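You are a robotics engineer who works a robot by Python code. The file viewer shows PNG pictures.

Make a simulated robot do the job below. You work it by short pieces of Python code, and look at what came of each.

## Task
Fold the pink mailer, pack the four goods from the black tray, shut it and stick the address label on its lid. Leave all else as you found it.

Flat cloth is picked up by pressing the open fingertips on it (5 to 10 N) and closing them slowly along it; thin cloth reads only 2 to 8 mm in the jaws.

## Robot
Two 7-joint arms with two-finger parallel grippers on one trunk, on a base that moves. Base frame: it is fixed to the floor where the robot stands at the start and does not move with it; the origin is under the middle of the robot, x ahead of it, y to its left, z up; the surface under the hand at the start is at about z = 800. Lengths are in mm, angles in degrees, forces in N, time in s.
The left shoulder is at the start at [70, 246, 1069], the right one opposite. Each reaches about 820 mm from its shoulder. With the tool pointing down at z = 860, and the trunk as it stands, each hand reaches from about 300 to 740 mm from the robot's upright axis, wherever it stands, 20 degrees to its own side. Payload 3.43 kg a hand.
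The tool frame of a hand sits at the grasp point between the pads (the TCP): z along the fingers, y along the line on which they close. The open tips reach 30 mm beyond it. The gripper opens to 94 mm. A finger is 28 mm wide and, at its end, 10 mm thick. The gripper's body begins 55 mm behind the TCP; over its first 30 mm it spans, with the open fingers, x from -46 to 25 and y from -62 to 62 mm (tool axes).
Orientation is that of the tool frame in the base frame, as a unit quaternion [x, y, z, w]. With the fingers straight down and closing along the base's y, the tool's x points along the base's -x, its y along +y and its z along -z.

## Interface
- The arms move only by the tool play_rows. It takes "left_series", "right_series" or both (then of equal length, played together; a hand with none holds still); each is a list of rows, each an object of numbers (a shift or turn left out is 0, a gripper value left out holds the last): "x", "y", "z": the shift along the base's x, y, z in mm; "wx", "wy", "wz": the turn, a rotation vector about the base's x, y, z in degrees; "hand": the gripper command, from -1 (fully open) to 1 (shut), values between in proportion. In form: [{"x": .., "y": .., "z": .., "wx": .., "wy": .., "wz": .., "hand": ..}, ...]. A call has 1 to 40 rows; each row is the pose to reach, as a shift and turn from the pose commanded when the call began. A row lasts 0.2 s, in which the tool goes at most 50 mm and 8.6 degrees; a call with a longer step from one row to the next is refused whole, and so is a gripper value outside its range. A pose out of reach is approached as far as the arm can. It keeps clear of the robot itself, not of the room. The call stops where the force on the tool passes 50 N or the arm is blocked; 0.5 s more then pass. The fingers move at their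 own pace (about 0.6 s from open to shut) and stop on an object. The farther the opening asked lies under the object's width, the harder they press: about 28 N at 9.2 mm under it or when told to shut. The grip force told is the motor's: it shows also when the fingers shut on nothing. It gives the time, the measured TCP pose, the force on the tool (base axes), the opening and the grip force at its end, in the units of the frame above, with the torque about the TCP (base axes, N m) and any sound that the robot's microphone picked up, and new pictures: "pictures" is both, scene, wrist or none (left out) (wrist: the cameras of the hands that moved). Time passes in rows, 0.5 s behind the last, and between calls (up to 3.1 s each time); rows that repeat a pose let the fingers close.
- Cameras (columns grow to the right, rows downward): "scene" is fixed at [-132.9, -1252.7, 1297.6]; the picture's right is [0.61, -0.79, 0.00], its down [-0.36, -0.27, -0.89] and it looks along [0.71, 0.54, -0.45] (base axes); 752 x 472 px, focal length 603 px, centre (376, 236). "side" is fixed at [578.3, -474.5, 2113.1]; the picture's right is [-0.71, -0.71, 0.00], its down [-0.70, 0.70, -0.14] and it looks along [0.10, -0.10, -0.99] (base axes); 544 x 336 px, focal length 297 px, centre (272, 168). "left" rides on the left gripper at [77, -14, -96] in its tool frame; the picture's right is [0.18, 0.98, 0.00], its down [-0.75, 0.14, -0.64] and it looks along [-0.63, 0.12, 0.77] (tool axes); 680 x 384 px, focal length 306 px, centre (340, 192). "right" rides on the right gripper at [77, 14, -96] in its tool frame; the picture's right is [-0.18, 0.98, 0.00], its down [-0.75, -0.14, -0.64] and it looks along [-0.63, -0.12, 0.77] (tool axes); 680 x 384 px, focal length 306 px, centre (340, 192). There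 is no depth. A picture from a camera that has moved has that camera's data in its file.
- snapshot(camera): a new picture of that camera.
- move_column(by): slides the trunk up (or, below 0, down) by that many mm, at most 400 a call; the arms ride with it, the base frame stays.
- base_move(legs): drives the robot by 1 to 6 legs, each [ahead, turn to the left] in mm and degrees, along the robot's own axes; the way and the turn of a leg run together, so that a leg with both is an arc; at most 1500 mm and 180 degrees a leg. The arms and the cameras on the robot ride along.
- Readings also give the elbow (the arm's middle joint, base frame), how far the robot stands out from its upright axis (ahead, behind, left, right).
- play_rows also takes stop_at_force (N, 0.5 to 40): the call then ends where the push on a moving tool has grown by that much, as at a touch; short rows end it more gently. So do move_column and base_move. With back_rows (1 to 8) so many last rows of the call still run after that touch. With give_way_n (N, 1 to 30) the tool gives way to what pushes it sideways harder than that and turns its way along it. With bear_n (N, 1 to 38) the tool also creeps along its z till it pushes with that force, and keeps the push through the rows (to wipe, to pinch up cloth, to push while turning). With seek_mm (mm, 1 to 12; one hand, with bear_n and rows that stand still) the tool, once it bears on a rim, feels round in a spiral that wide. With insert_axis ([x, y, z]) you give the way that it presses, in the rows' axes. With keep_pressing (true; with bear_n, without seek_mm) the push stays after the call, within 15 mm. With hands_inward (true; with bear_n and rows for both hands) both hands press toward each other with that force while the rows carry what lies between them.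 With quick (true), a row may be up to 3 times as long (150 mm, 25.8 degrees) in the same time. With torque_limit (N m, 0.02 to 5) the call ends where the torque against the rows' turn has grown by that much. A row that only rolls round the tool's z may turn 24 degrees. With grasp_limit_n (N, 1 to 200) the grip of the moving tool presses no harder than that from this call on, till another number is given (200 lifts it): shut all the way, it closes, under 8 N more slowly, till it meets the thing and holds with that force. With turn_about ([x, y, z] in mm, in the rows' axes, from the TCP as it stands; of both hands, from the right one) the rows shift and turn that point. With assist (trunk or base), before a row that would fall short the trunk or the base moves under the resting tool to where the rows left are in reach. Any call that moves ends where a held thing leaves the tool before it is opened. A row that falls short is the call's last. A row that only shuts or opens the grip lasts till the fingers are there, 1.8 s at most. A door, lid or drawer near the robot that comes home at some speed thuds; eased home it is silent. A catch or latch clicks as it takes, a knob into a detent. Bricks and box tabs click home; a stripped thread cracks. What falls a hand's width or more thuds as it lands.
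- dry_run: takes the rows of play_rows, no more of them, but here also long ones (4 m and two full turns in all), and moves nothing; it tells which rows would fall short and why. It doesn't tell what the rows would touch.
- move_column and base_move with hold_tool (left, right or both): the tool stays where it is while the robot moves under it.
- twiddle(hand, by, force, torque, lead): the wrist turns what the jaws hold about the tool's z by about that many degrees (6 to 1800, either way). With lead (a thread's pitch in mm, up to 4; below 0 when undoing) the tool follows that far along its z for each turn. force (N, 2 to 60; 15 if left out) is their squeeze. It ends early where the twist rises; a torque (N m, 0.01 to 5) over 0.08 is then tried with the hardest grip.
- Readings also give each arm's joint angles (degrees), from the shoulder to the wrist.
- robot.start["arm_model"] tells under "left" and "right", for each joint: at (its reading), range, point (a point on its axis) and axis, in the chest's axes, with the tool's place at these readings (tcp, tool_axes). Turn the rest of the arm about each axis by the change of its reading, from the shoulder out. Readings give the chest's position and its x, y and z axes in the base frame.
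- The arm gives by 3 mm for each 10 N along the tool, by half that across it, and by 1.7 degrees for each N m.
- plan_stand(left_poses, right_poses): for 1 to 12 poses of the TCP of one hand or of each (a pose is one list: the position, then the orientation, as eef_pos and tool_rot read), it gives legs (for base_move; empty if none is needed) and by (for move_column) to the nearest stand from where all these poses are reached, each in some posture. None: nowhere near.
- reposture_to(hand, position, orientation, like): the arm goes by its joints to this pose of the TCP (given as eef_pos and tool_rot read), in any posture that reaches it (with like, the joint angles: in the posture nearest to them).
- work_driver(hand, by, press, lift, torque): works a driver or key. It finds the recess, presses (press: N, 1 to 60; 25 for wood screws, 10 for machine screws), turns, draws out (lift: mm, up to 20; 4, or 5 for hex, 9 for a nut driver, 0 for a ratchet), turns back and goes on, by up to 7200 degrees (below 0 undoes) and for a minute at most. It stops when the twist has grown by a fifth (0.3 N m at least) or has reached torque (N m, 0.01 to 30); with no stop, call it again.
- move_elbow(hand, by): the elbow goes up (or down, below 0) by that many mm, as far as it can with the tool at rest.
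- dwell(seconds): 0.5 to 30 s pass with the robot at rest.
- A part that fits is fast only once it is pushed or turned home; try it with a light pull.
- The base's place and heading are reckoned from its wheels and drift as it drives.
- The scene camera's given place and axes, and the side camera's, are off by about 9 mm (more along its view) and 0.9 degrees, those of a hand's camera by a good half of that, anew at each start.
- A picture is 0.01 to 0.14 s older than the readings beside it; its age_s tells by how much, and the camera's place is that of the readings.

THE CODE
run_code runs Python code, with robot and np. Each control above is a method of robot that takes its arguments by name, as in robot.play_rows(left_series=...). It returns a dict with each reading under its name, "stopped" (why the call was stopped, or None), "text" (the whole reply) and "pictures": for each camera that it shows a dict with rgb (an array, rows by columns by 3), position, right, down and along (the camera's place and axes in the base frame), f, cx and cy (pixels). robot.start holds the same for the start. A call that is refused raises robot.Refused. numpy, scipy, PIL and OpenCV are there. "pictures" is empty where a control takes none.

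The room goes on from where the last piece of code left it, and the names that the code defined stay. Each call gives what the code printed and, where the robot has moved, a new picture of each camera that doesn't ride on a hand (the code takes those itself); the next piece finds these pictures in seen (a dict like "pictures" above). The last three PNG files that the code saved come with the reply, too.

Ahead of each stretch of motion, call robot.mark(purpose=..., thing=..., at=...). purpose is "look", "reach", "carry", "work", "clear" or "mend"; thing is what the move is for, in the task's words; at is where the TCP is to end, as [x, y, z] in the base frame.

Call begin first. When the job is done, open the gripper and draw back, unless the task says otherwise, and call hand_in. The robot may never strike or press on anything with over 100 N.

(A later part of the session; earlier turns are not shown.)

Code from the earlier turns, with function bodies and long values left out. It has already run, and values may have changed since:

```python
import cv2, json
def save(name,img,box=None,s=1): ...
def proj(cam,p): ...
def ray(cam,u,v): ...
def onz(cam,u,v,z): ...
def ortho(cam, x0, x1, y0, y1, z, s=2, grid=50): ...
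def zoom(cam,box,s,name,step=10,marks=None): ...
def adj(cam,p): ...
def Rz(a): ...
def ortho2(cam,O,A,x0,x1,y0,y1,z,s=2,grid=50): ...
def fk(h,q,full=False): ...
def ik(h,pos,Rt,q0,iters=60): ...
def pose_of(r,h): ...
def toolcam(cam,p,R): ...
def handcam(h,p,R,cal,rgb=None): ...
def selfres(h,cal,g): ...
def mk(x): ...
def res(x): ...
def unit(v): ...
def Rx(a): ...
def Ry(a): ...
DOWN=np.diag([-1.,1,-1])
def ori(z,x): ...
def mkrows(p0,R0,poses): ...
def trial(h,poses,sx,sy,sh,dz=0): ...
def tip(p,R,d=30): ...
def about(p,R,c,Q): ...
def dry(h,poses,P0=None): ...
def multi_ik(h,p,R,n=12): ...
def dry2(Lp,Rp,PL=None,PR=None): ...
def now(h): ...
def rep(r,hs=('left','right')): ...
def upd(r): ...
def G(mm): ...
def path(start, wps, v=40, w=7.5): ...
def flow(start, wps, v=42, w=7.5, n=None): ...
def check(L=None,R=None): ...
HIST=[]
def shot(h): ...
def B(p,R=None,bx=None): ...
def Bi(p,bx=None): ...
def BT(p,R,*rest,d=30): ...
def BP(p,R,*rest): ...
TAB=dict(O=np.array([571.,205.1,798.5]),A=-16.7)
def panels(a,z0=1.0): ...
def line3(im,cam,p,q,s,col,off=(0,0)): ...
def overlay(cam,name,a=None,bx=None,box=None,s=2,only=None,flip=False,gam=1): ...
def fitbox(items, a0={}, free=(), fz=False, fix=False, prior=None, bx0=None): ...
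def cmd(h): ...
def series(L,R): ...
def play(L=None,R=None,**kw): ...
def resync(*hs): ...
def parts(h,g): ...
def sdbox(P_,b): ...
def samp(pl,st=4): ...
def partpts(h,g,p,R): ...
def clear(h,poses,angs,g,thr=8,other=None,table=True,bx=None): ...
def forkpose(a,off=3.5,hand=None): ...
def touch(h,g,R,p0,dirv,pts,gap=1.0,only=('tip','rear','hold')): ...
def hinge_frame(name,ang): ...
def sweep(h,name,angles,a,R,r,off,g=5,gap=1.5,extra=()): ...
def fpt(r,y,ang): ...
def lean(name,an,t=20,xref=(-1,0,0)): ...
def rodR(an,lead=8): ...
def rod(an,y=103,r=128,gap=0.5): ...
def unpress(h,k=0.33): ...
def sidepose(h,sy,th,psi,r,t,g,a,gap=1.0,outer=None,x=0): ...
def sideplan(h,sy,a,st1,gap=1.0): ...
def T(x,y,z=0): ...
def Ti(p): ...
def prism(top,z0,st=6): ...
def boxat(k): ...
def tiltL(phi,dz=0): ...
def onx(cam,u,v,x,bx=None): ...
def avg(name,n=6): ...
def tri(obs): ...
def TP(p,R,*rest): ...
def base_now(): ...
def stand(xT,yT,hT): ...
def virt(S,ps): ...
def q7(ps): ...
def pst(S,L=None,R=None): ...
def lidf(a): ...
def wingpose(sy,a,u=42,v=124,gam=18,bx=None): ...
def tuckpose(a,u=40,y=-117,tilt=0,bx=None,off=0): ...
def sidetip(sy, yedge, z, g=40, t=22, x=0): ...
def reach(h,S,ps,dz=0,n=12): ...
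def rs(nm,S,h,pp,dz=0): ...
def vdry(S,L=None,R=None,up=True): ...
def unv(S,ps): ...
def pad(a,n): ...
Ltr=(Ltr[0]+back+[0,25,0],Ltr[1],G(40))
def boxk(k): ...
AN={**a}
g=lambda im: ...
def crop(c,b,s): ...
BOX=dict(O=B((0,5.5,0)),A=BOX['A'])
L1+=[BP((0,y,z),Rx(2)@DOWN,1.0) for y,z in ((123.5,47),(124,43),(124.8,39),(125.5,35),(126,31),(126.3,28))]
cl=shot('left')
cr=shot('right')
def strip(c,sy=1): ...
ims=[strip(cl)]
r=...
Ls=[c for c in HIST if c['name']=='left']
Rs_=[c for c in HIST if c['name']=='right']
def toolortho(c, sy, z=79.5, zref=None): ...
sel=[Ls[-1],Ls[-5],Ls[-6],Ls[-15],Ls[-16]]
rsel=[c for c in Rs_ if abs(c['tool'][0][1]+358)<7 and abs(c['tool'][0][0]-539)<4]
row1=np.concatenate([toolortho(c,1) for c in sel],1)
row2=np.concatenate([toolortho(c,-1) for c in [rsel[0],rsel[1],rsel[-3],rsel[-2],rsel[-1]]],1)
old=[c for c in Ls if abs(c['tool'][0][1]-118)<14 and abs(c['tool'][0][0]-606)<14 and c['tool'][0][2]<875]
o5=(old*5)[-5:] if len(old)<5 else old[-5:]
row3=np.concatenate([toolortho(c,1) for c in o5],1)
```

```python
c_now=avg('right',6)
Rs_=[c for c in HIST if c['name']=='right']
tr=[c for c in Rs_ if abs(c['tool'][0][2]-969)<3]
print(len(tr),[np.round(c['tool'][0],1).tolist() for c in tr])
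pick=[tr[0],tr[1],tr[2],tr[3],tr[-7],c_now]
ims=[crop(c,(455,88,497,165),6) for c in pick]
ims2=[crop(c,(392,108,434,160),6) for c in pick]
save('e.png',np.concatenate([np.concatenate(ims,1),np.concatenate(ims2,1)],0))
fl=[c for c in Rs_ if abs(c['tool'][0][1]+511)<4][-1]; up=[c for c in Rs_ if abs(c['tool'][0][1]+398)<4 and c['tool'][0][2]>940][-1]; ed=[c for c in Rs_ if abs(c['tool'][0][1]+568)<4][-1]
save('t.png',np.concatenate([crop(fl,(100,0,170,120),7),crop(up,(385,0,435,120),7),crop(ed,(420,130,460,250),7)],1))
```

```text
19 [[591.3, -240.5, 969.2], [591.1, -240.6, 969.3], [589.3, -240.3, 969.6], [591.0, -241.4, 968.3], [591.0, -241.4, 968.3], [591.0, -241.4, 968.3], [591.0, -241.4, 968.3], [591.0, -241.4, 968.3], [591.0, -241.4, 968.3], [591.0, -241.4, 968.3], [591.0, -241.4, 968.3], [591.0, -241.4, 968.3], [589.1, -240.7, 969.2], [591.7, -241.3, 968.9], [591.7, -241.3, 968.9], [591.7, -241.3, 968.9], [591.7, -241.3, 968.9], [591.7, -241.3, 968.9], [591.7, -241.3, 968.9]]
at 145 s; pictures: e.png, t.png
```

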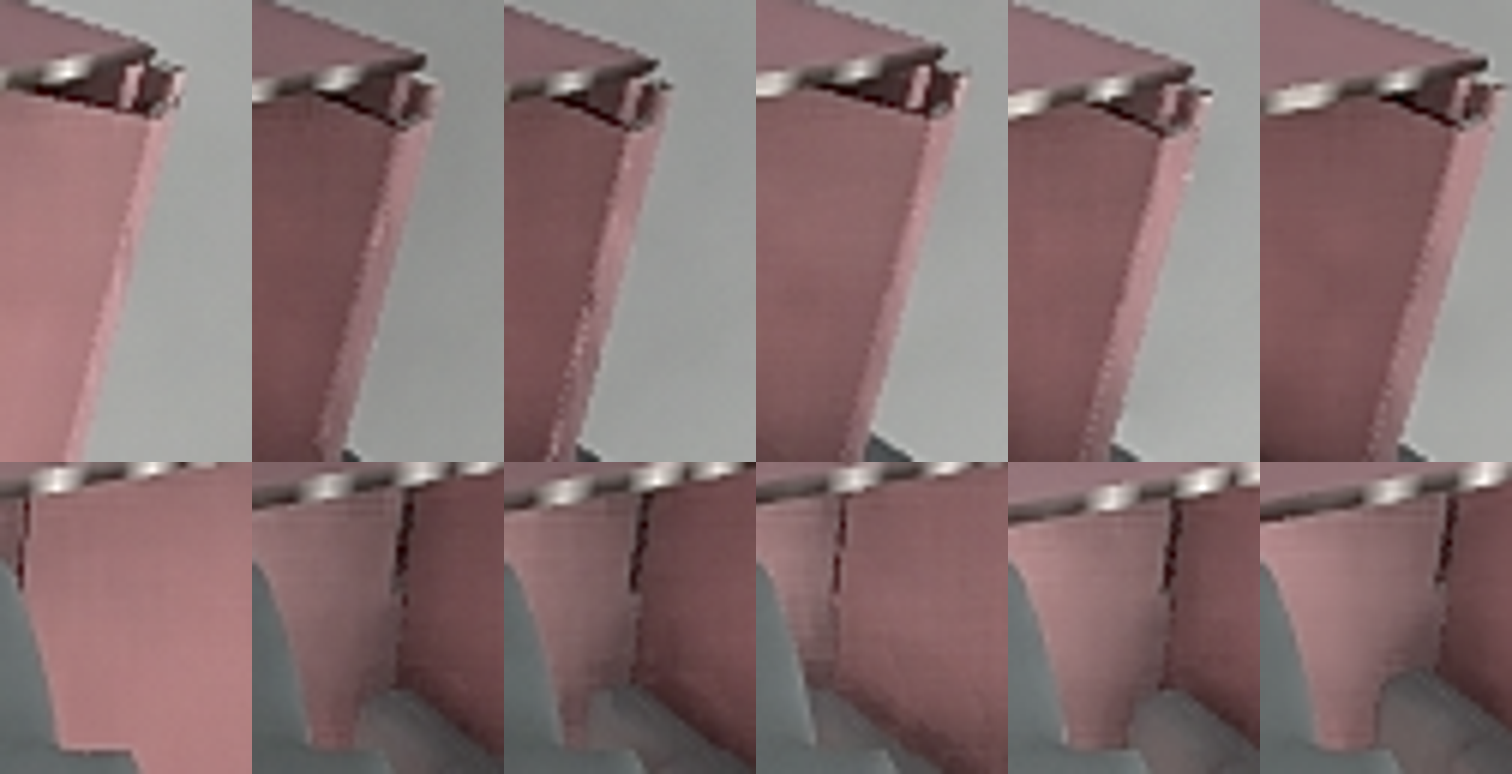

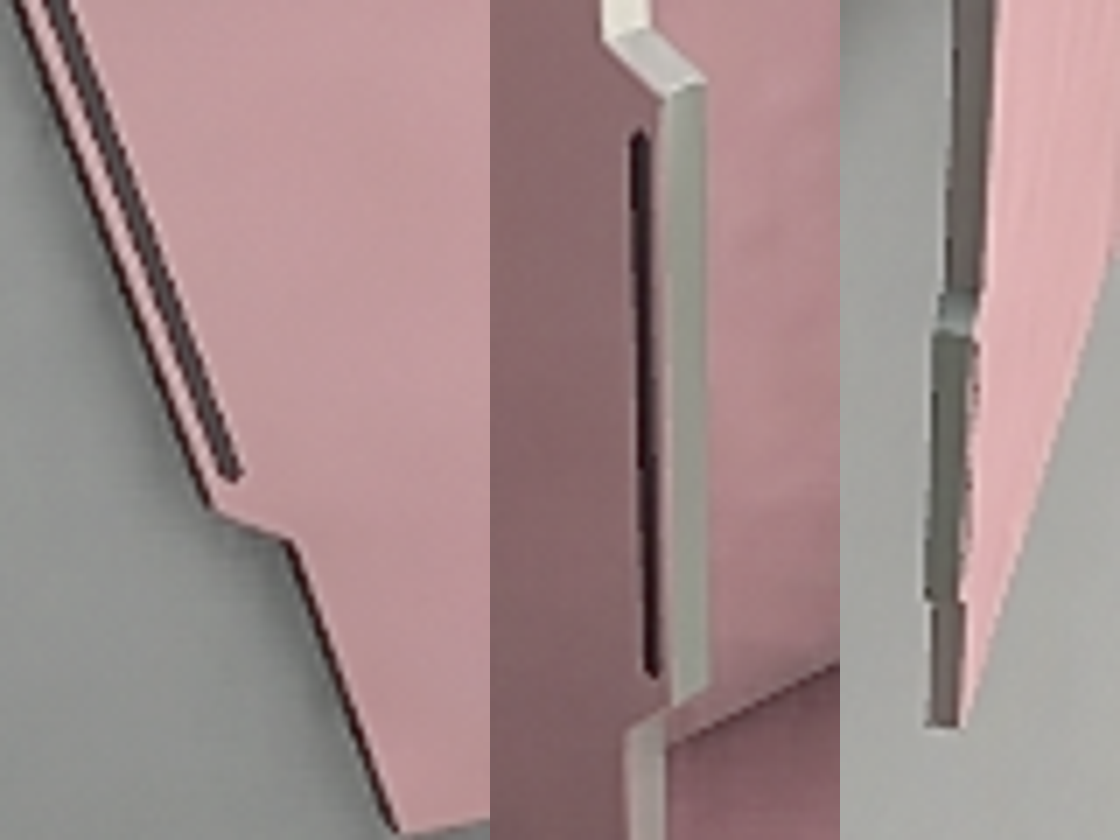

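```python
L1=[BP((0,123.5,z),Rx(1)@DOWN,1.0) for z in (40,37,34.5)]
r=play(L1,None,grasp_limit_n=13)
r=play([BP((0,123.5,34.5),Rx(1)@DOWN,G(18)),BP((0,123.3,34.5),Rx(0.5)@DOWN,G(22)),BP((0,123,35),DOWN,G(26))],None)
cl=shot('left'); cr=shot('right'); save('l0.png',g(cl['rgb']),box=(260,0,460,290),s=4); save('r0.png',g(cr['rgb']),box=(380,70,500,200),s=8)
print(Bi(now('left')[0]))
```

```text
left miss [ 1.2 -0.2  1.4] [-0.3 -0.5  0.1]
t 146.0 stopped: None
  left p [648.8, -56.6, 835.9] F [1.5, -1.2, 1.5] M [-0.28, -0.22, 0.03] gap 13.3 12.9 q [110.1, -12.8, 43.2, 55.3, -18.8, -77.8, 82.7]
  * left joints allow a turn about the tool's z of: [280.0, -90.0]
left miss [ 0.3  0.6 -0.1] [0.3 0.2 0. ]
t 147.1 stopped: None
  left p [648.0, -56.3, 834.9] F [-0.1, -0.5, 0.5] M [-0.02, 0.01, 0.0] gap 26.1 0.0 q [109.9, -12.5, 43.4, 55.3, -18.7, -77.8, 82.5]
  * left joints allow a turn about the tool's z of: [280.0, -90.0]
[  0.4 123.5  34.9]
at 147 s; pictures: scene, side, l0.png, r0.png
```

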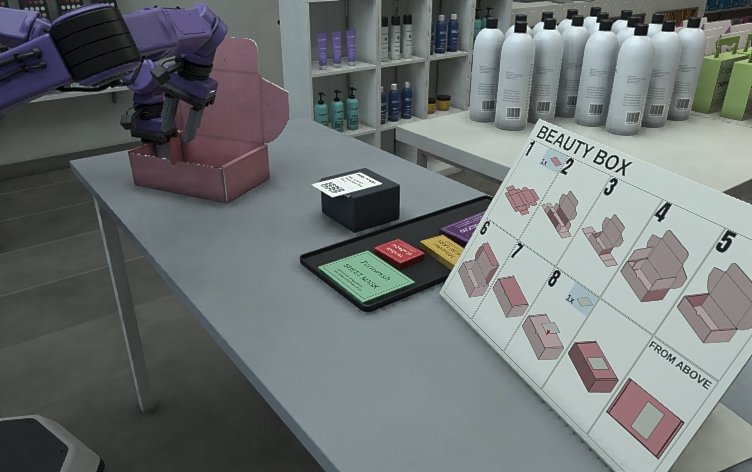

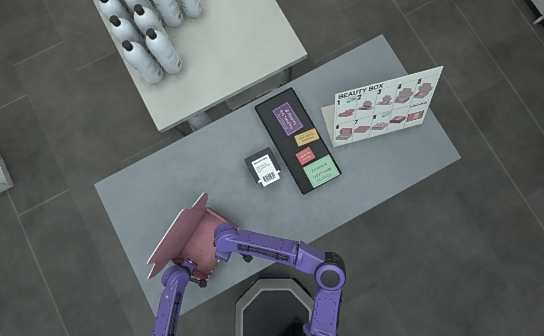

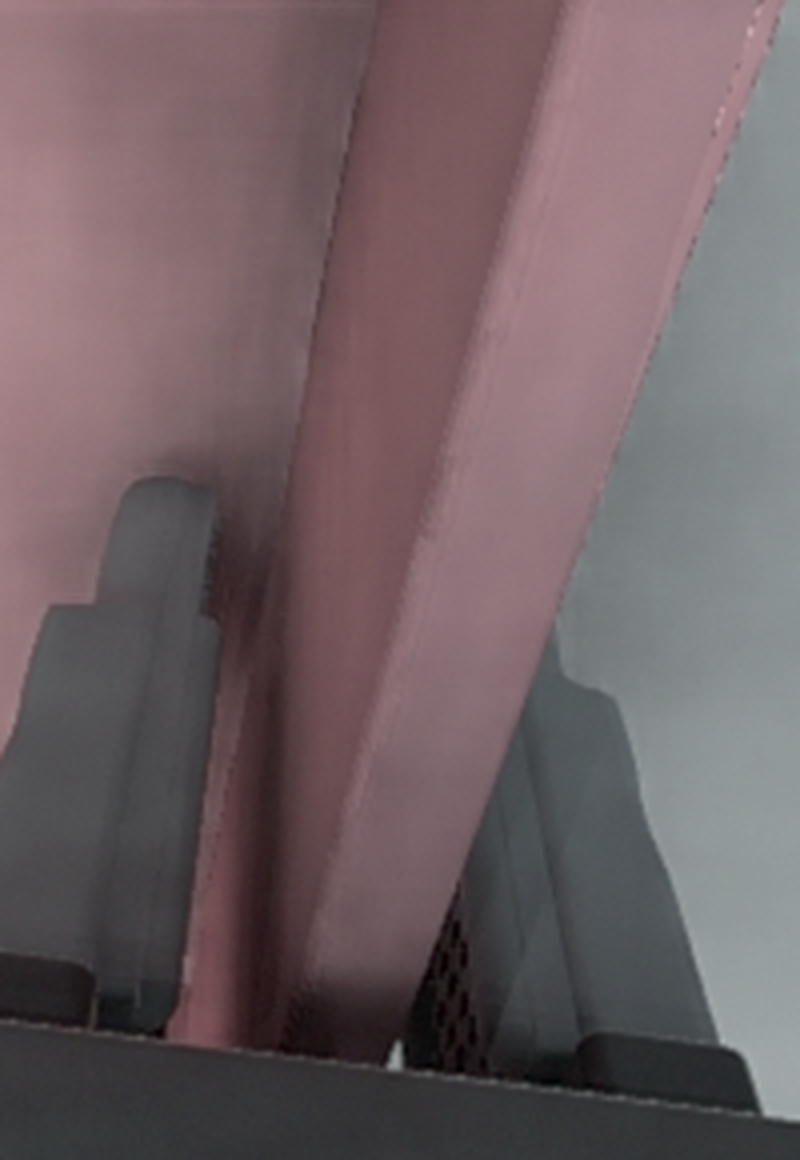

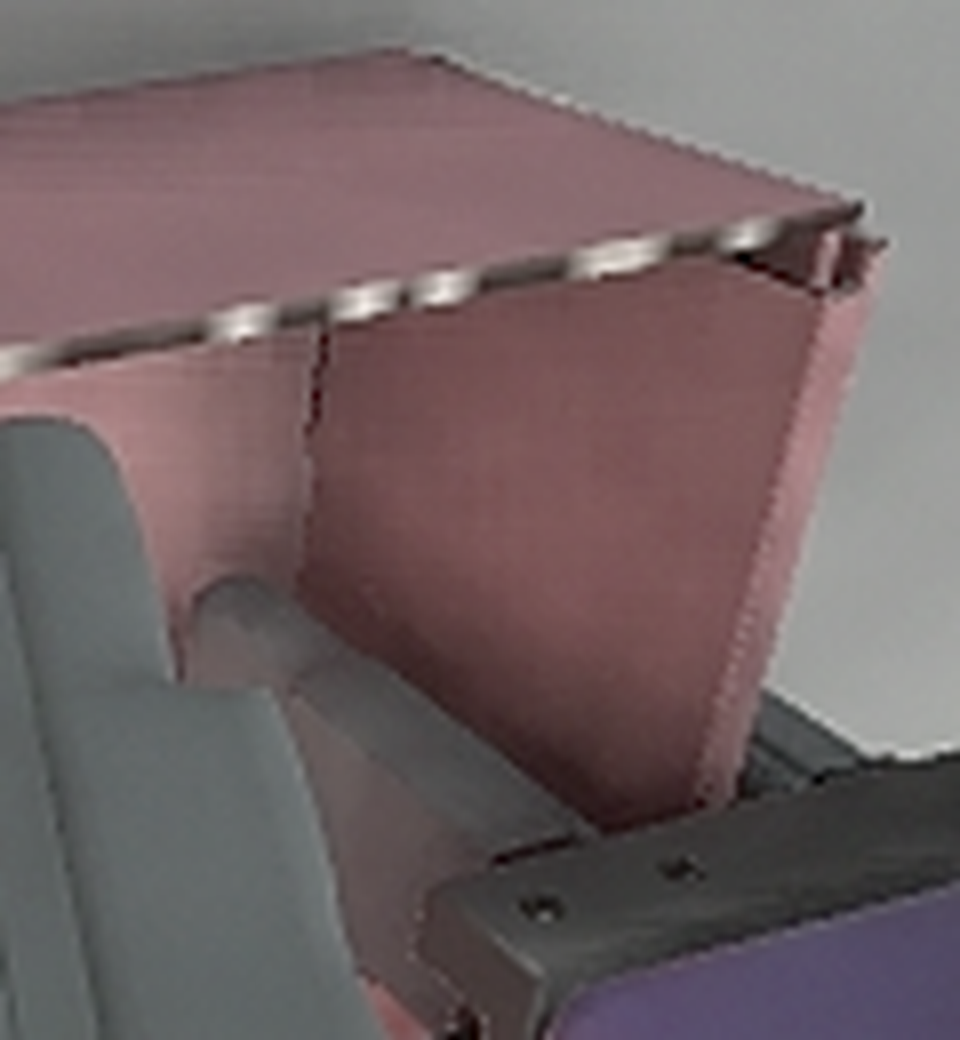

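```python
Ls=[c for c in HIST if c['name']=='left']
ltr=[c for c in Ls if abs(c['tool'][0][2]-972)<3][0]
c_now=avg('right',6); l_now=avg('left',6)
rup=[c for c in HIST if c['name']=='right' and abs(c['tool'][0][1]+398)<4 and c['tool'][0][2]>940][-1]
save('e.png',np.concatenate([crop(ltr,(85,0,125,55),12),crop(c_now,(400,105,440,160),12),crop(c_now,(172,148,212,203),12)],1))
rl=[c for c in HIST if c['name']=='right' and abs(c['tool'][0][1]+359)<3 and abs(c['tool'][0][2]-846)<1][-1]
save('m.png',np.concatenate([crop(l_now,(310,0,380,130),7),crop(rl,(290,0,360,130),7)[:,::-1]],1))
save('l.png',g(l_now['rgb']),s=2)
```

```text
at 147 s; pictures: e.png, m.png, l.png
```

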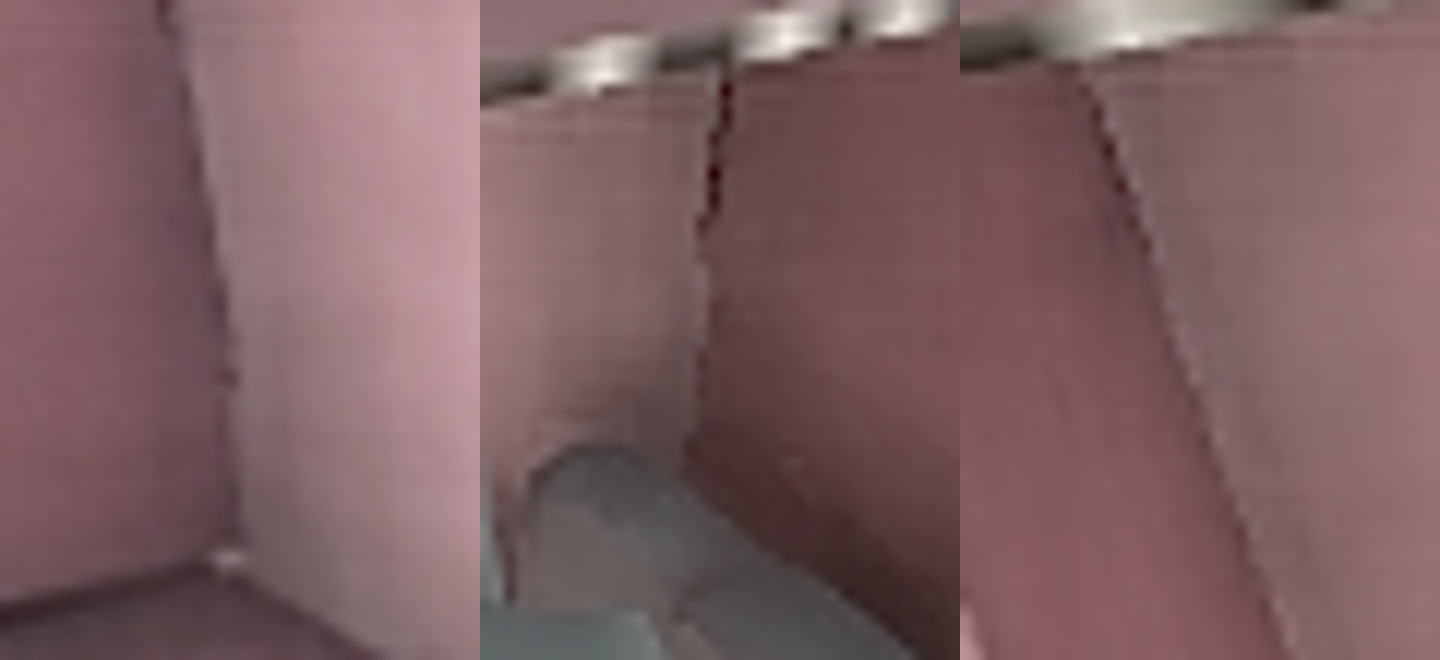

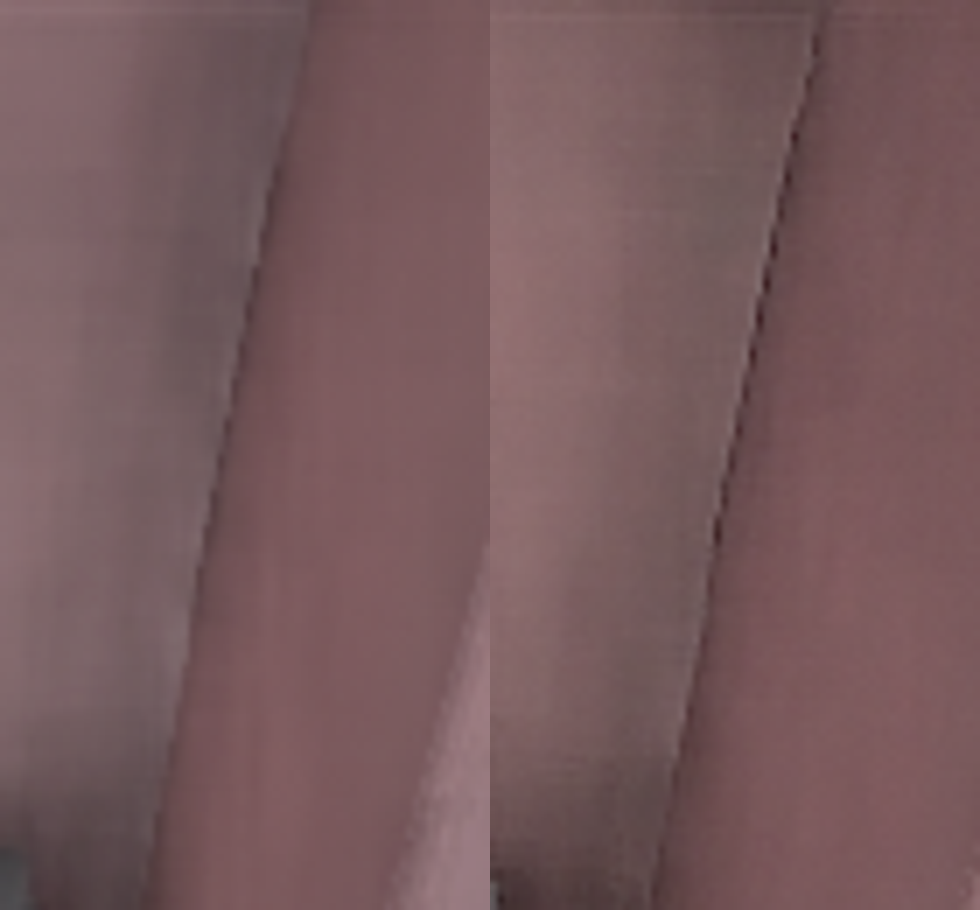

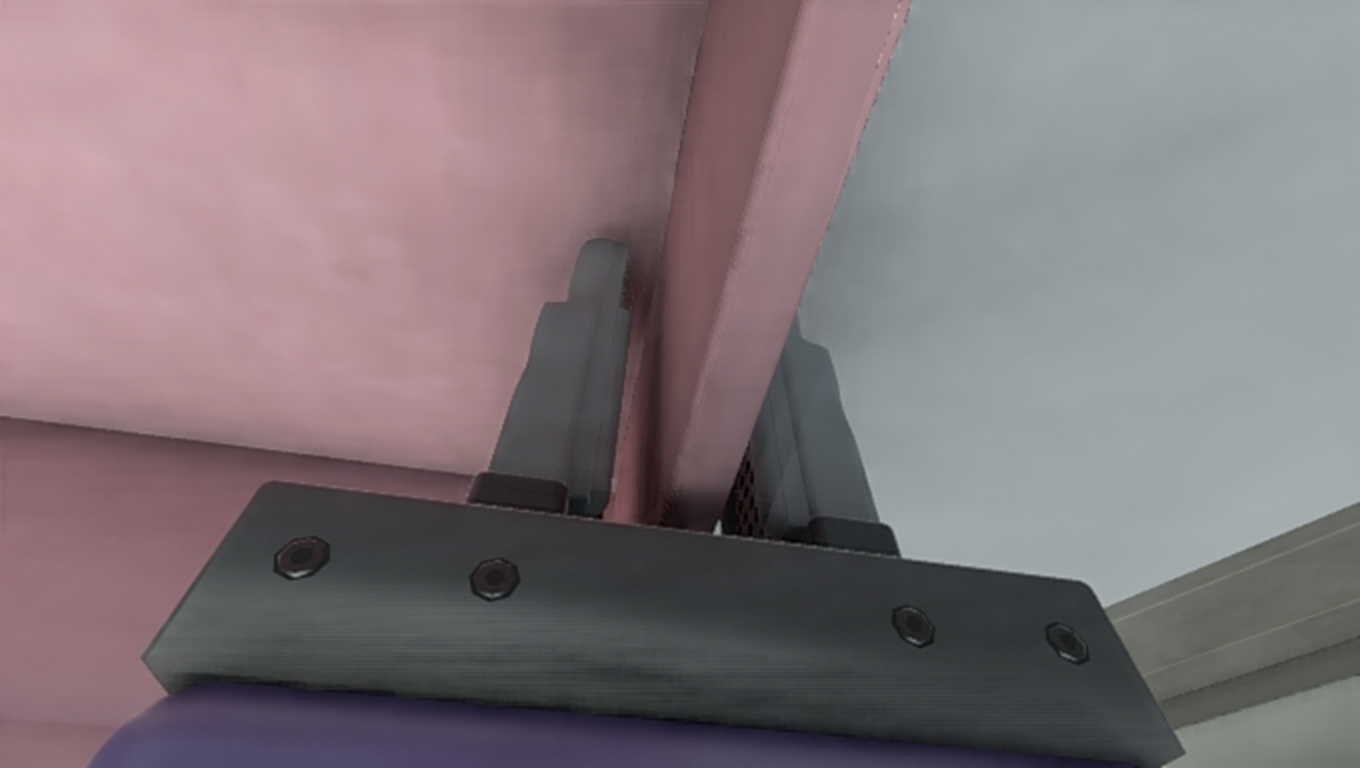

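```python
L1=flow(cmd('left'),[BP((0,123,80),DOWN,G(36)),BP((-3,123,122),DOWN,G(40)),Ltr],v=36)
robot.mark(purpose='clear',thing='pink mailer',at=[float(x) for x in Ltr[0]])
if check(L1,None):
    r=play(L1,None,grasp_limit_n=200)
    cr=avg('right',4); cl=avg('left',4); sc=avg('scene',4)
    save('s.png',g(sc['rgb']),box=(110,20,310,220),s=5); save('r.png',g(cr['rgb']),s=2); save('l.png',g(cl['rgb']),s=2)
```

```text
dry 8 0 every row is in reach
left miss [ 0.1 -1.1  1.9] [ 0.3 -0.   0.2]
t 149.4 stopped: None
  left p [568.6, 23.4, 972.2] F [0.1, -0.3, -0.2] M [-0.02, -0.01, -0.02] gap 40.4 0.1 q [141.1, 21.4, 45.6, 105.9, -25.3, -50.9, 86.1]
  * left joints allow a turn about the tool's z of: [300.0, -140.0]
at 149 s; pictures: scene, side, s.png, r.png, l.png
```

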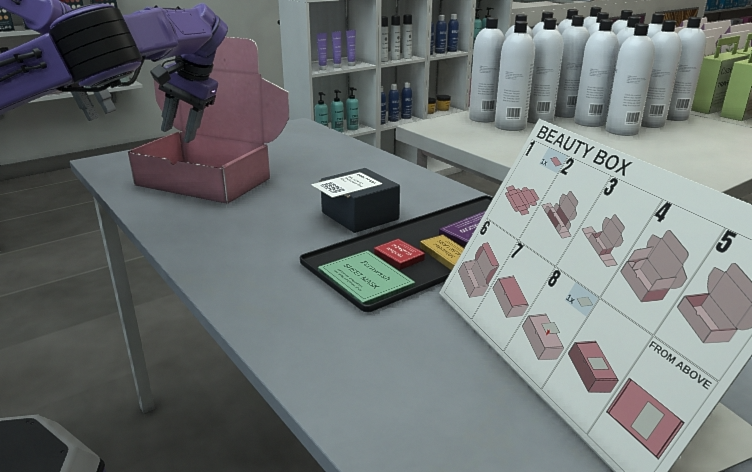

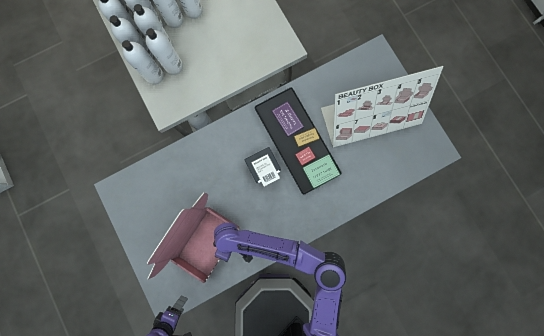

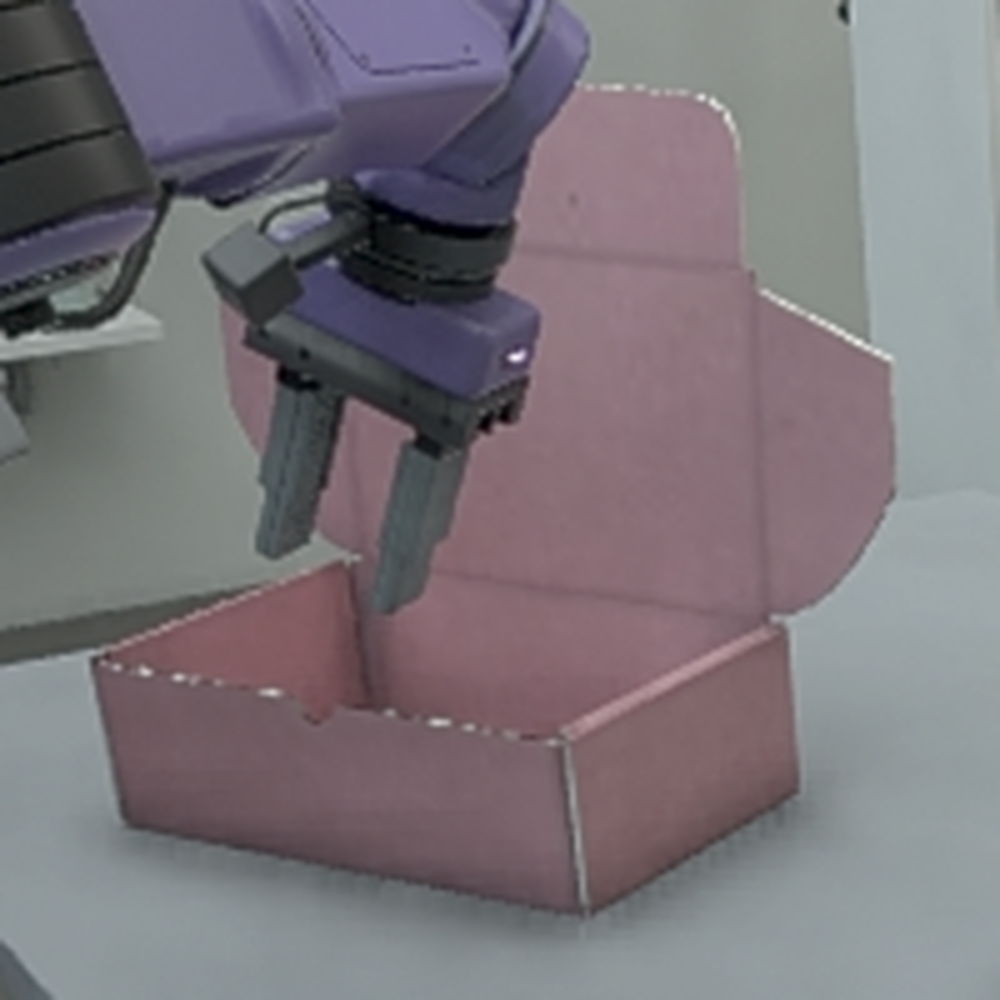

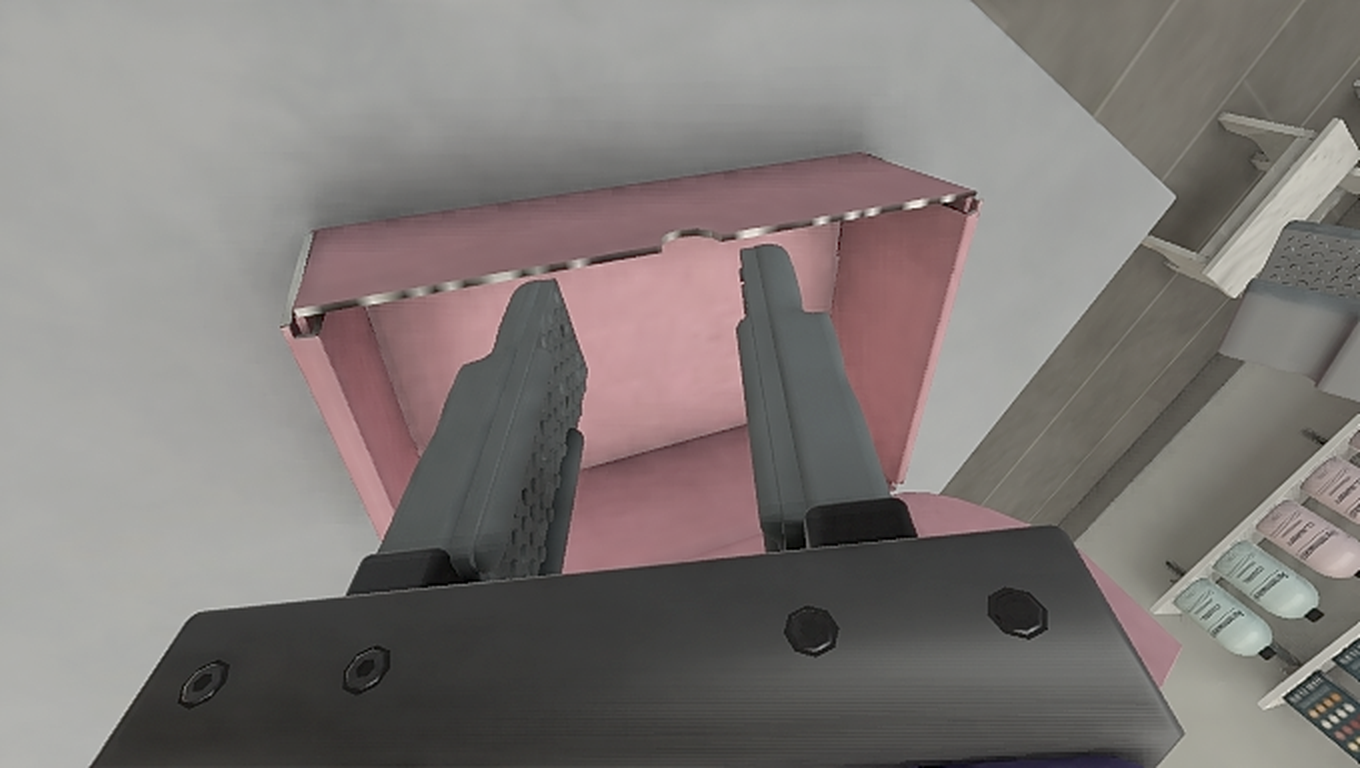

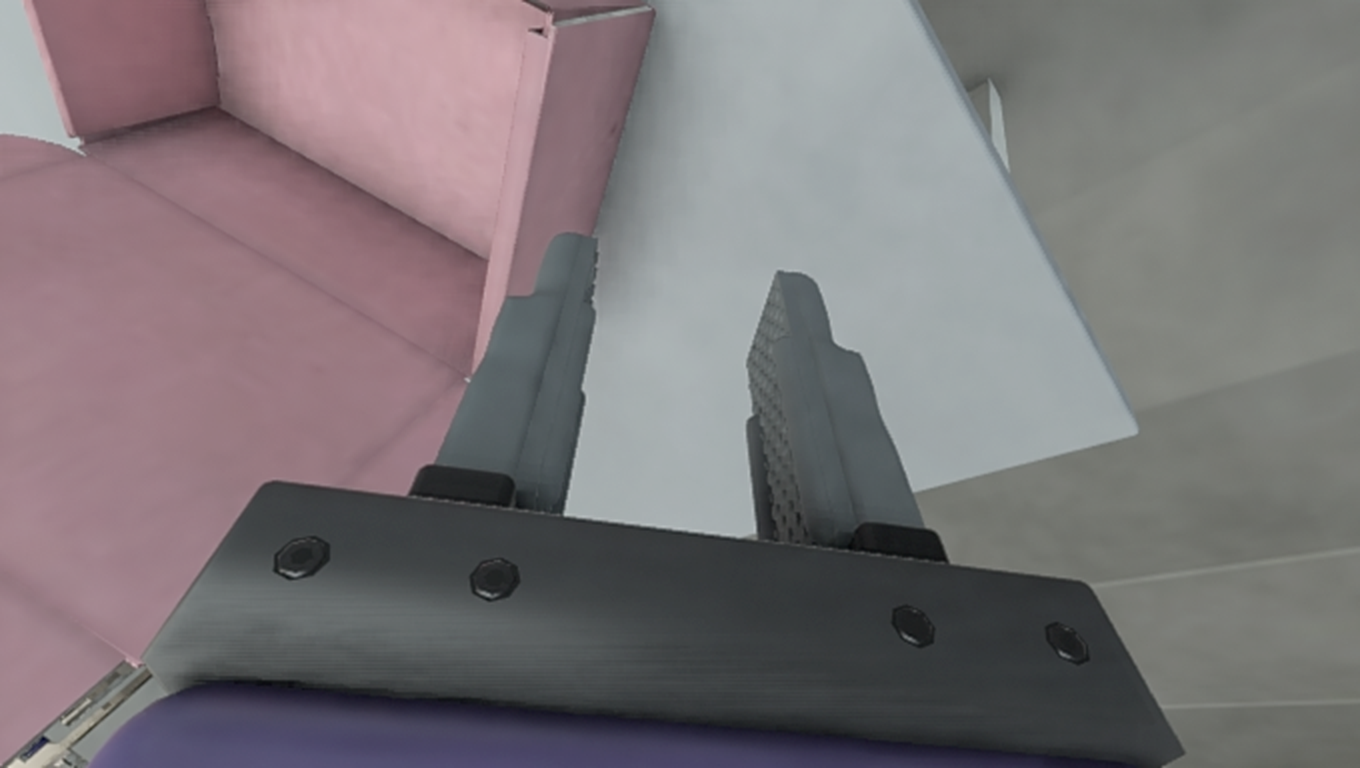

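```python
items=[(sc,(-80.3,125,0),(135,184.5)),(sc,(-80.3,-125,0),(227,202.5)),(sc,(80,-126.8,0),(269.8,178.5)),(cr,(-80.3,-125,0),(156.5,115.5)),(cr,(-80.3,125,0),(432,76)),(cl,(77.7,-116.5,2.6),(109,52.5)),(cl,(-80,126.8,0),(327.5,4)),
 (cr,('front',2),(147,156)),(cr,('front',1),(488,96)),(cl,('lid',0),(43,77.5)),(cl,('lid',3),(232,188.5)),(sc,('lid',0),(263.3,143.5))]
bx,a=fitbox(items,AN,['front','back'],fz=True)
BOX=dict(O=np.array([bx['O'][0],bx['O'][1],800.]),A=bx['A']); AN={**a}
print(Ti(BOX['O']),BOX['A']-TAB['A'])
SM=stand(-255,-635,-22); b=base_now(); d=SM['O']-b['O']; hd=np.degrees(np.arctan2(d[1],d[0]))
legs=[[0.0,float(hd-b['A'])],[float(np.hypot(d[0],d[1])),0.0],[0.0,float(SM['A']-hd)]]; print(legs)
robot.mark(purpose='reach',thing='sheet mask in the black tray',at=[float(x) for x in T(245,-915,150)])
r=upd(robot.base_move(legs=legs)); resync(); print(r['text'])
cr=shot('right'); cl=shot('left'); save('r.png',g(cr['rgb']),s=2); save('l.png',g(cl['rgb']),s=2)
```

```text
box {'O': array([ 674.9, -175.8,  799.1]), 'A': np.float64(12.466347897333804)} {'front': 86.0, 'back': 86.3}
[[-0.0, -0.3], [-0.3, 0.1], [-0.1, -0.5], [-0.3, -1.3], [-0.1, -0.2], [1.4, 3.2], [0.2, 0.5], [-1.2, 0.1], [1.4, 0.4], [0.3, 0.3], [-0.8, -0.7], [0.1, 0.4]]
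[ 209.  -334.9    0. ] 29.166347897333804
[[0.0, -79.52094442522134], [335.01726717591964, 0.0], [0.0, 41.020944425221344]]
clock: 157.0
left_eef_pos: [521.4, -618.0, 971.7]
left_tool_rot: [0.153, 0.97, -0.187, -0.031]
left_force: [0.1, -0.5, 0.2]
left_moment: [0.01, -0.01, 0.05]
left_finger_gap: 40.4
left_finger_force: 0.1
left_joint angles: [141.0, 21.6, 45.5, 105.9, -25.0, -50.9, 85.6]
left_elbow: [549.3, -240.2, 1270.2]
right_eef_pos: [366.9, -835.9, 969.9]
right_tool_rot: [0.152, 0.97, 0.189, 0.031]
right_force: [0.1, -0.7, 0.4]
right_moment: [0.03, -0.01, -0.01]
right_finger_gap: 40.1
right_finger_force: 0.0
right_joint angles: [126.7, 52.8, 54.0, 93.3, -18.1, -96.2, 36.3]
right_elbow: [15.7, -833.2, 1172.8]
trunk travel left (down, up): [-649.0, 191.0]
robot x, y, heading: [134.0, -327.6, -40.0]
stands out: [594.0, 272.0, 405.0, 541.0]
chest position: [134.0, -326.5, 1069.6]
chest axes: [[0.7662, -0.6426, -0.0001], [0.6426, 0.7662, 0.0006], [-0.0003, -0.0005, 1.0]]
at 157 s; pictures: scene, side, r.png, l.png
```

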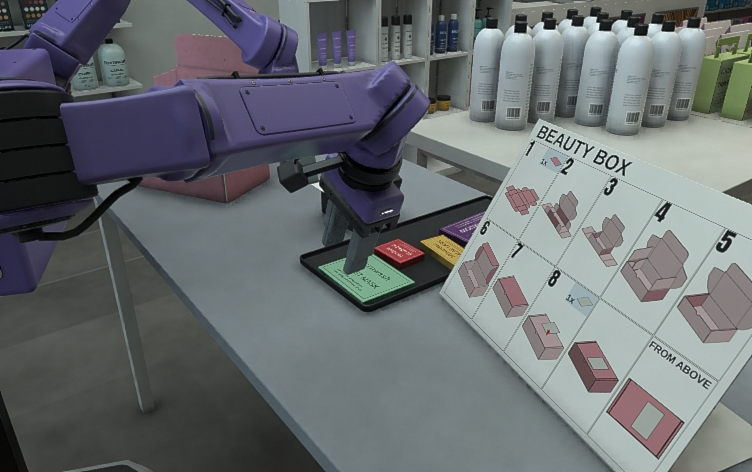

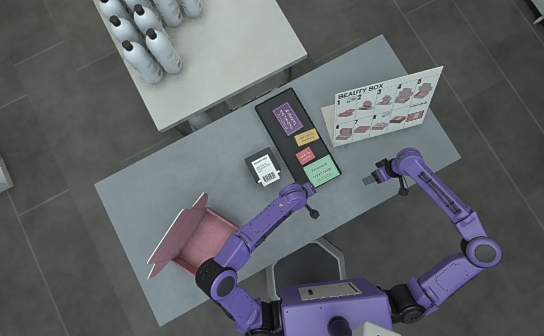

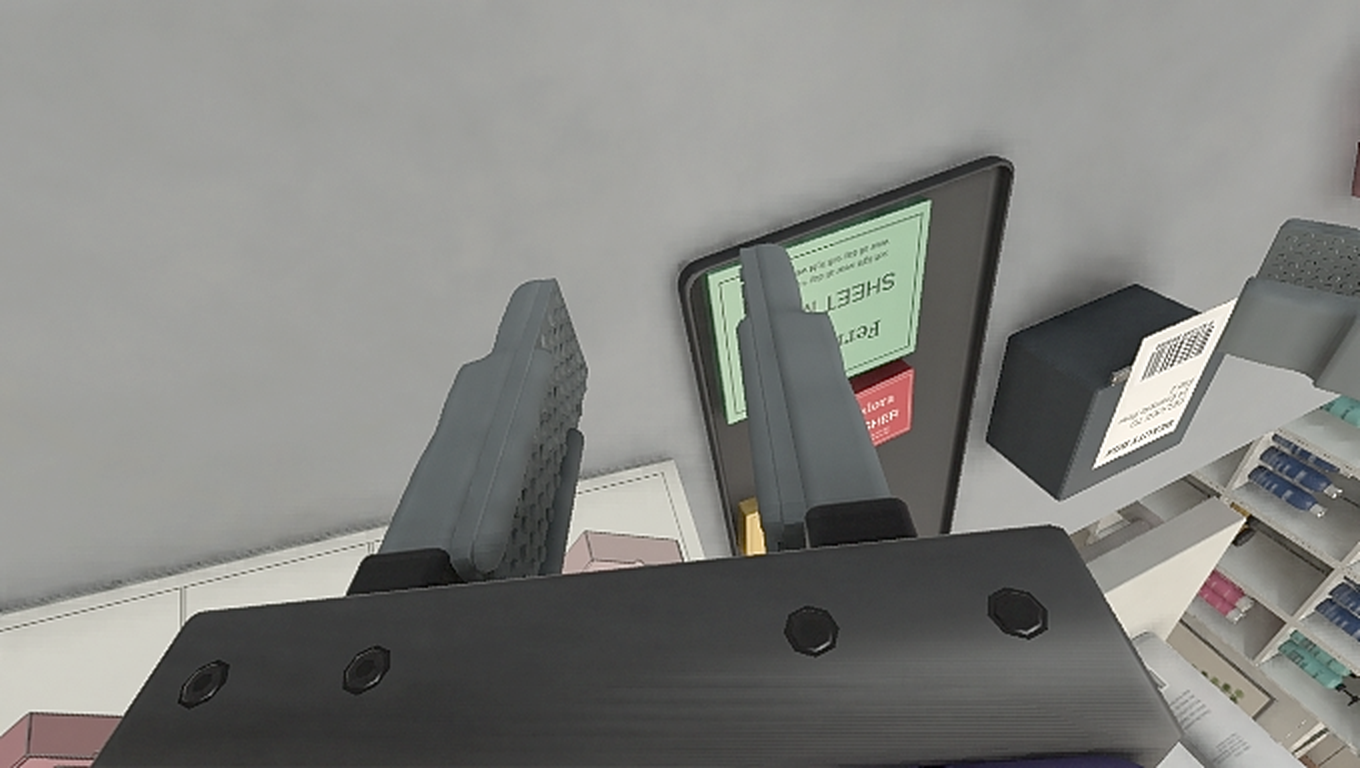

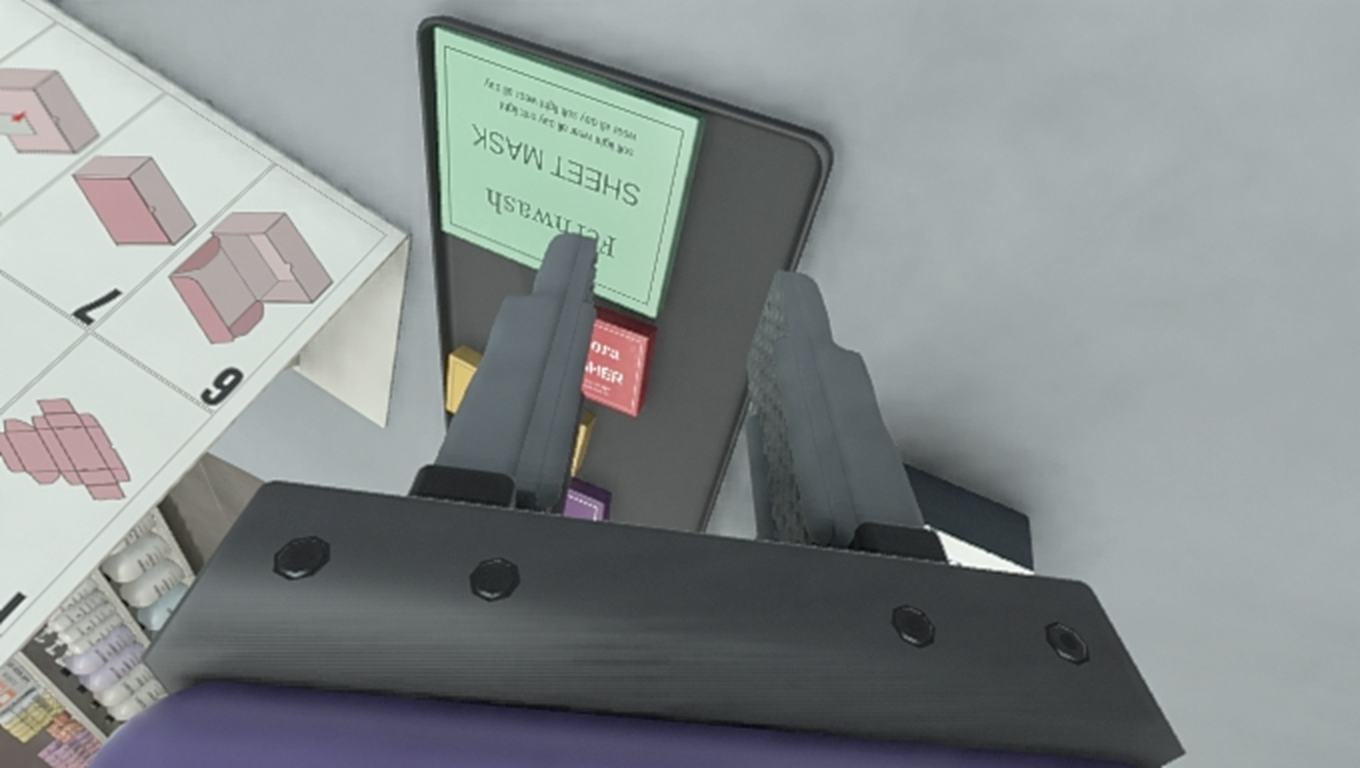

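```python
cr=avg('right',3); cl=avg('left',3)
c1=dict(cl); c1['rgb']=g(cl['rgb']); c2=dict(cr); c2['rgb']=g(cr['rgb'])
zoom(c1,(190,0,440,225),5,'z1.png'); zoom(c2,(325,65,640,260),4,'z2.png')
```

```text
at 157 s; pictures: z1.png, z2.png
```

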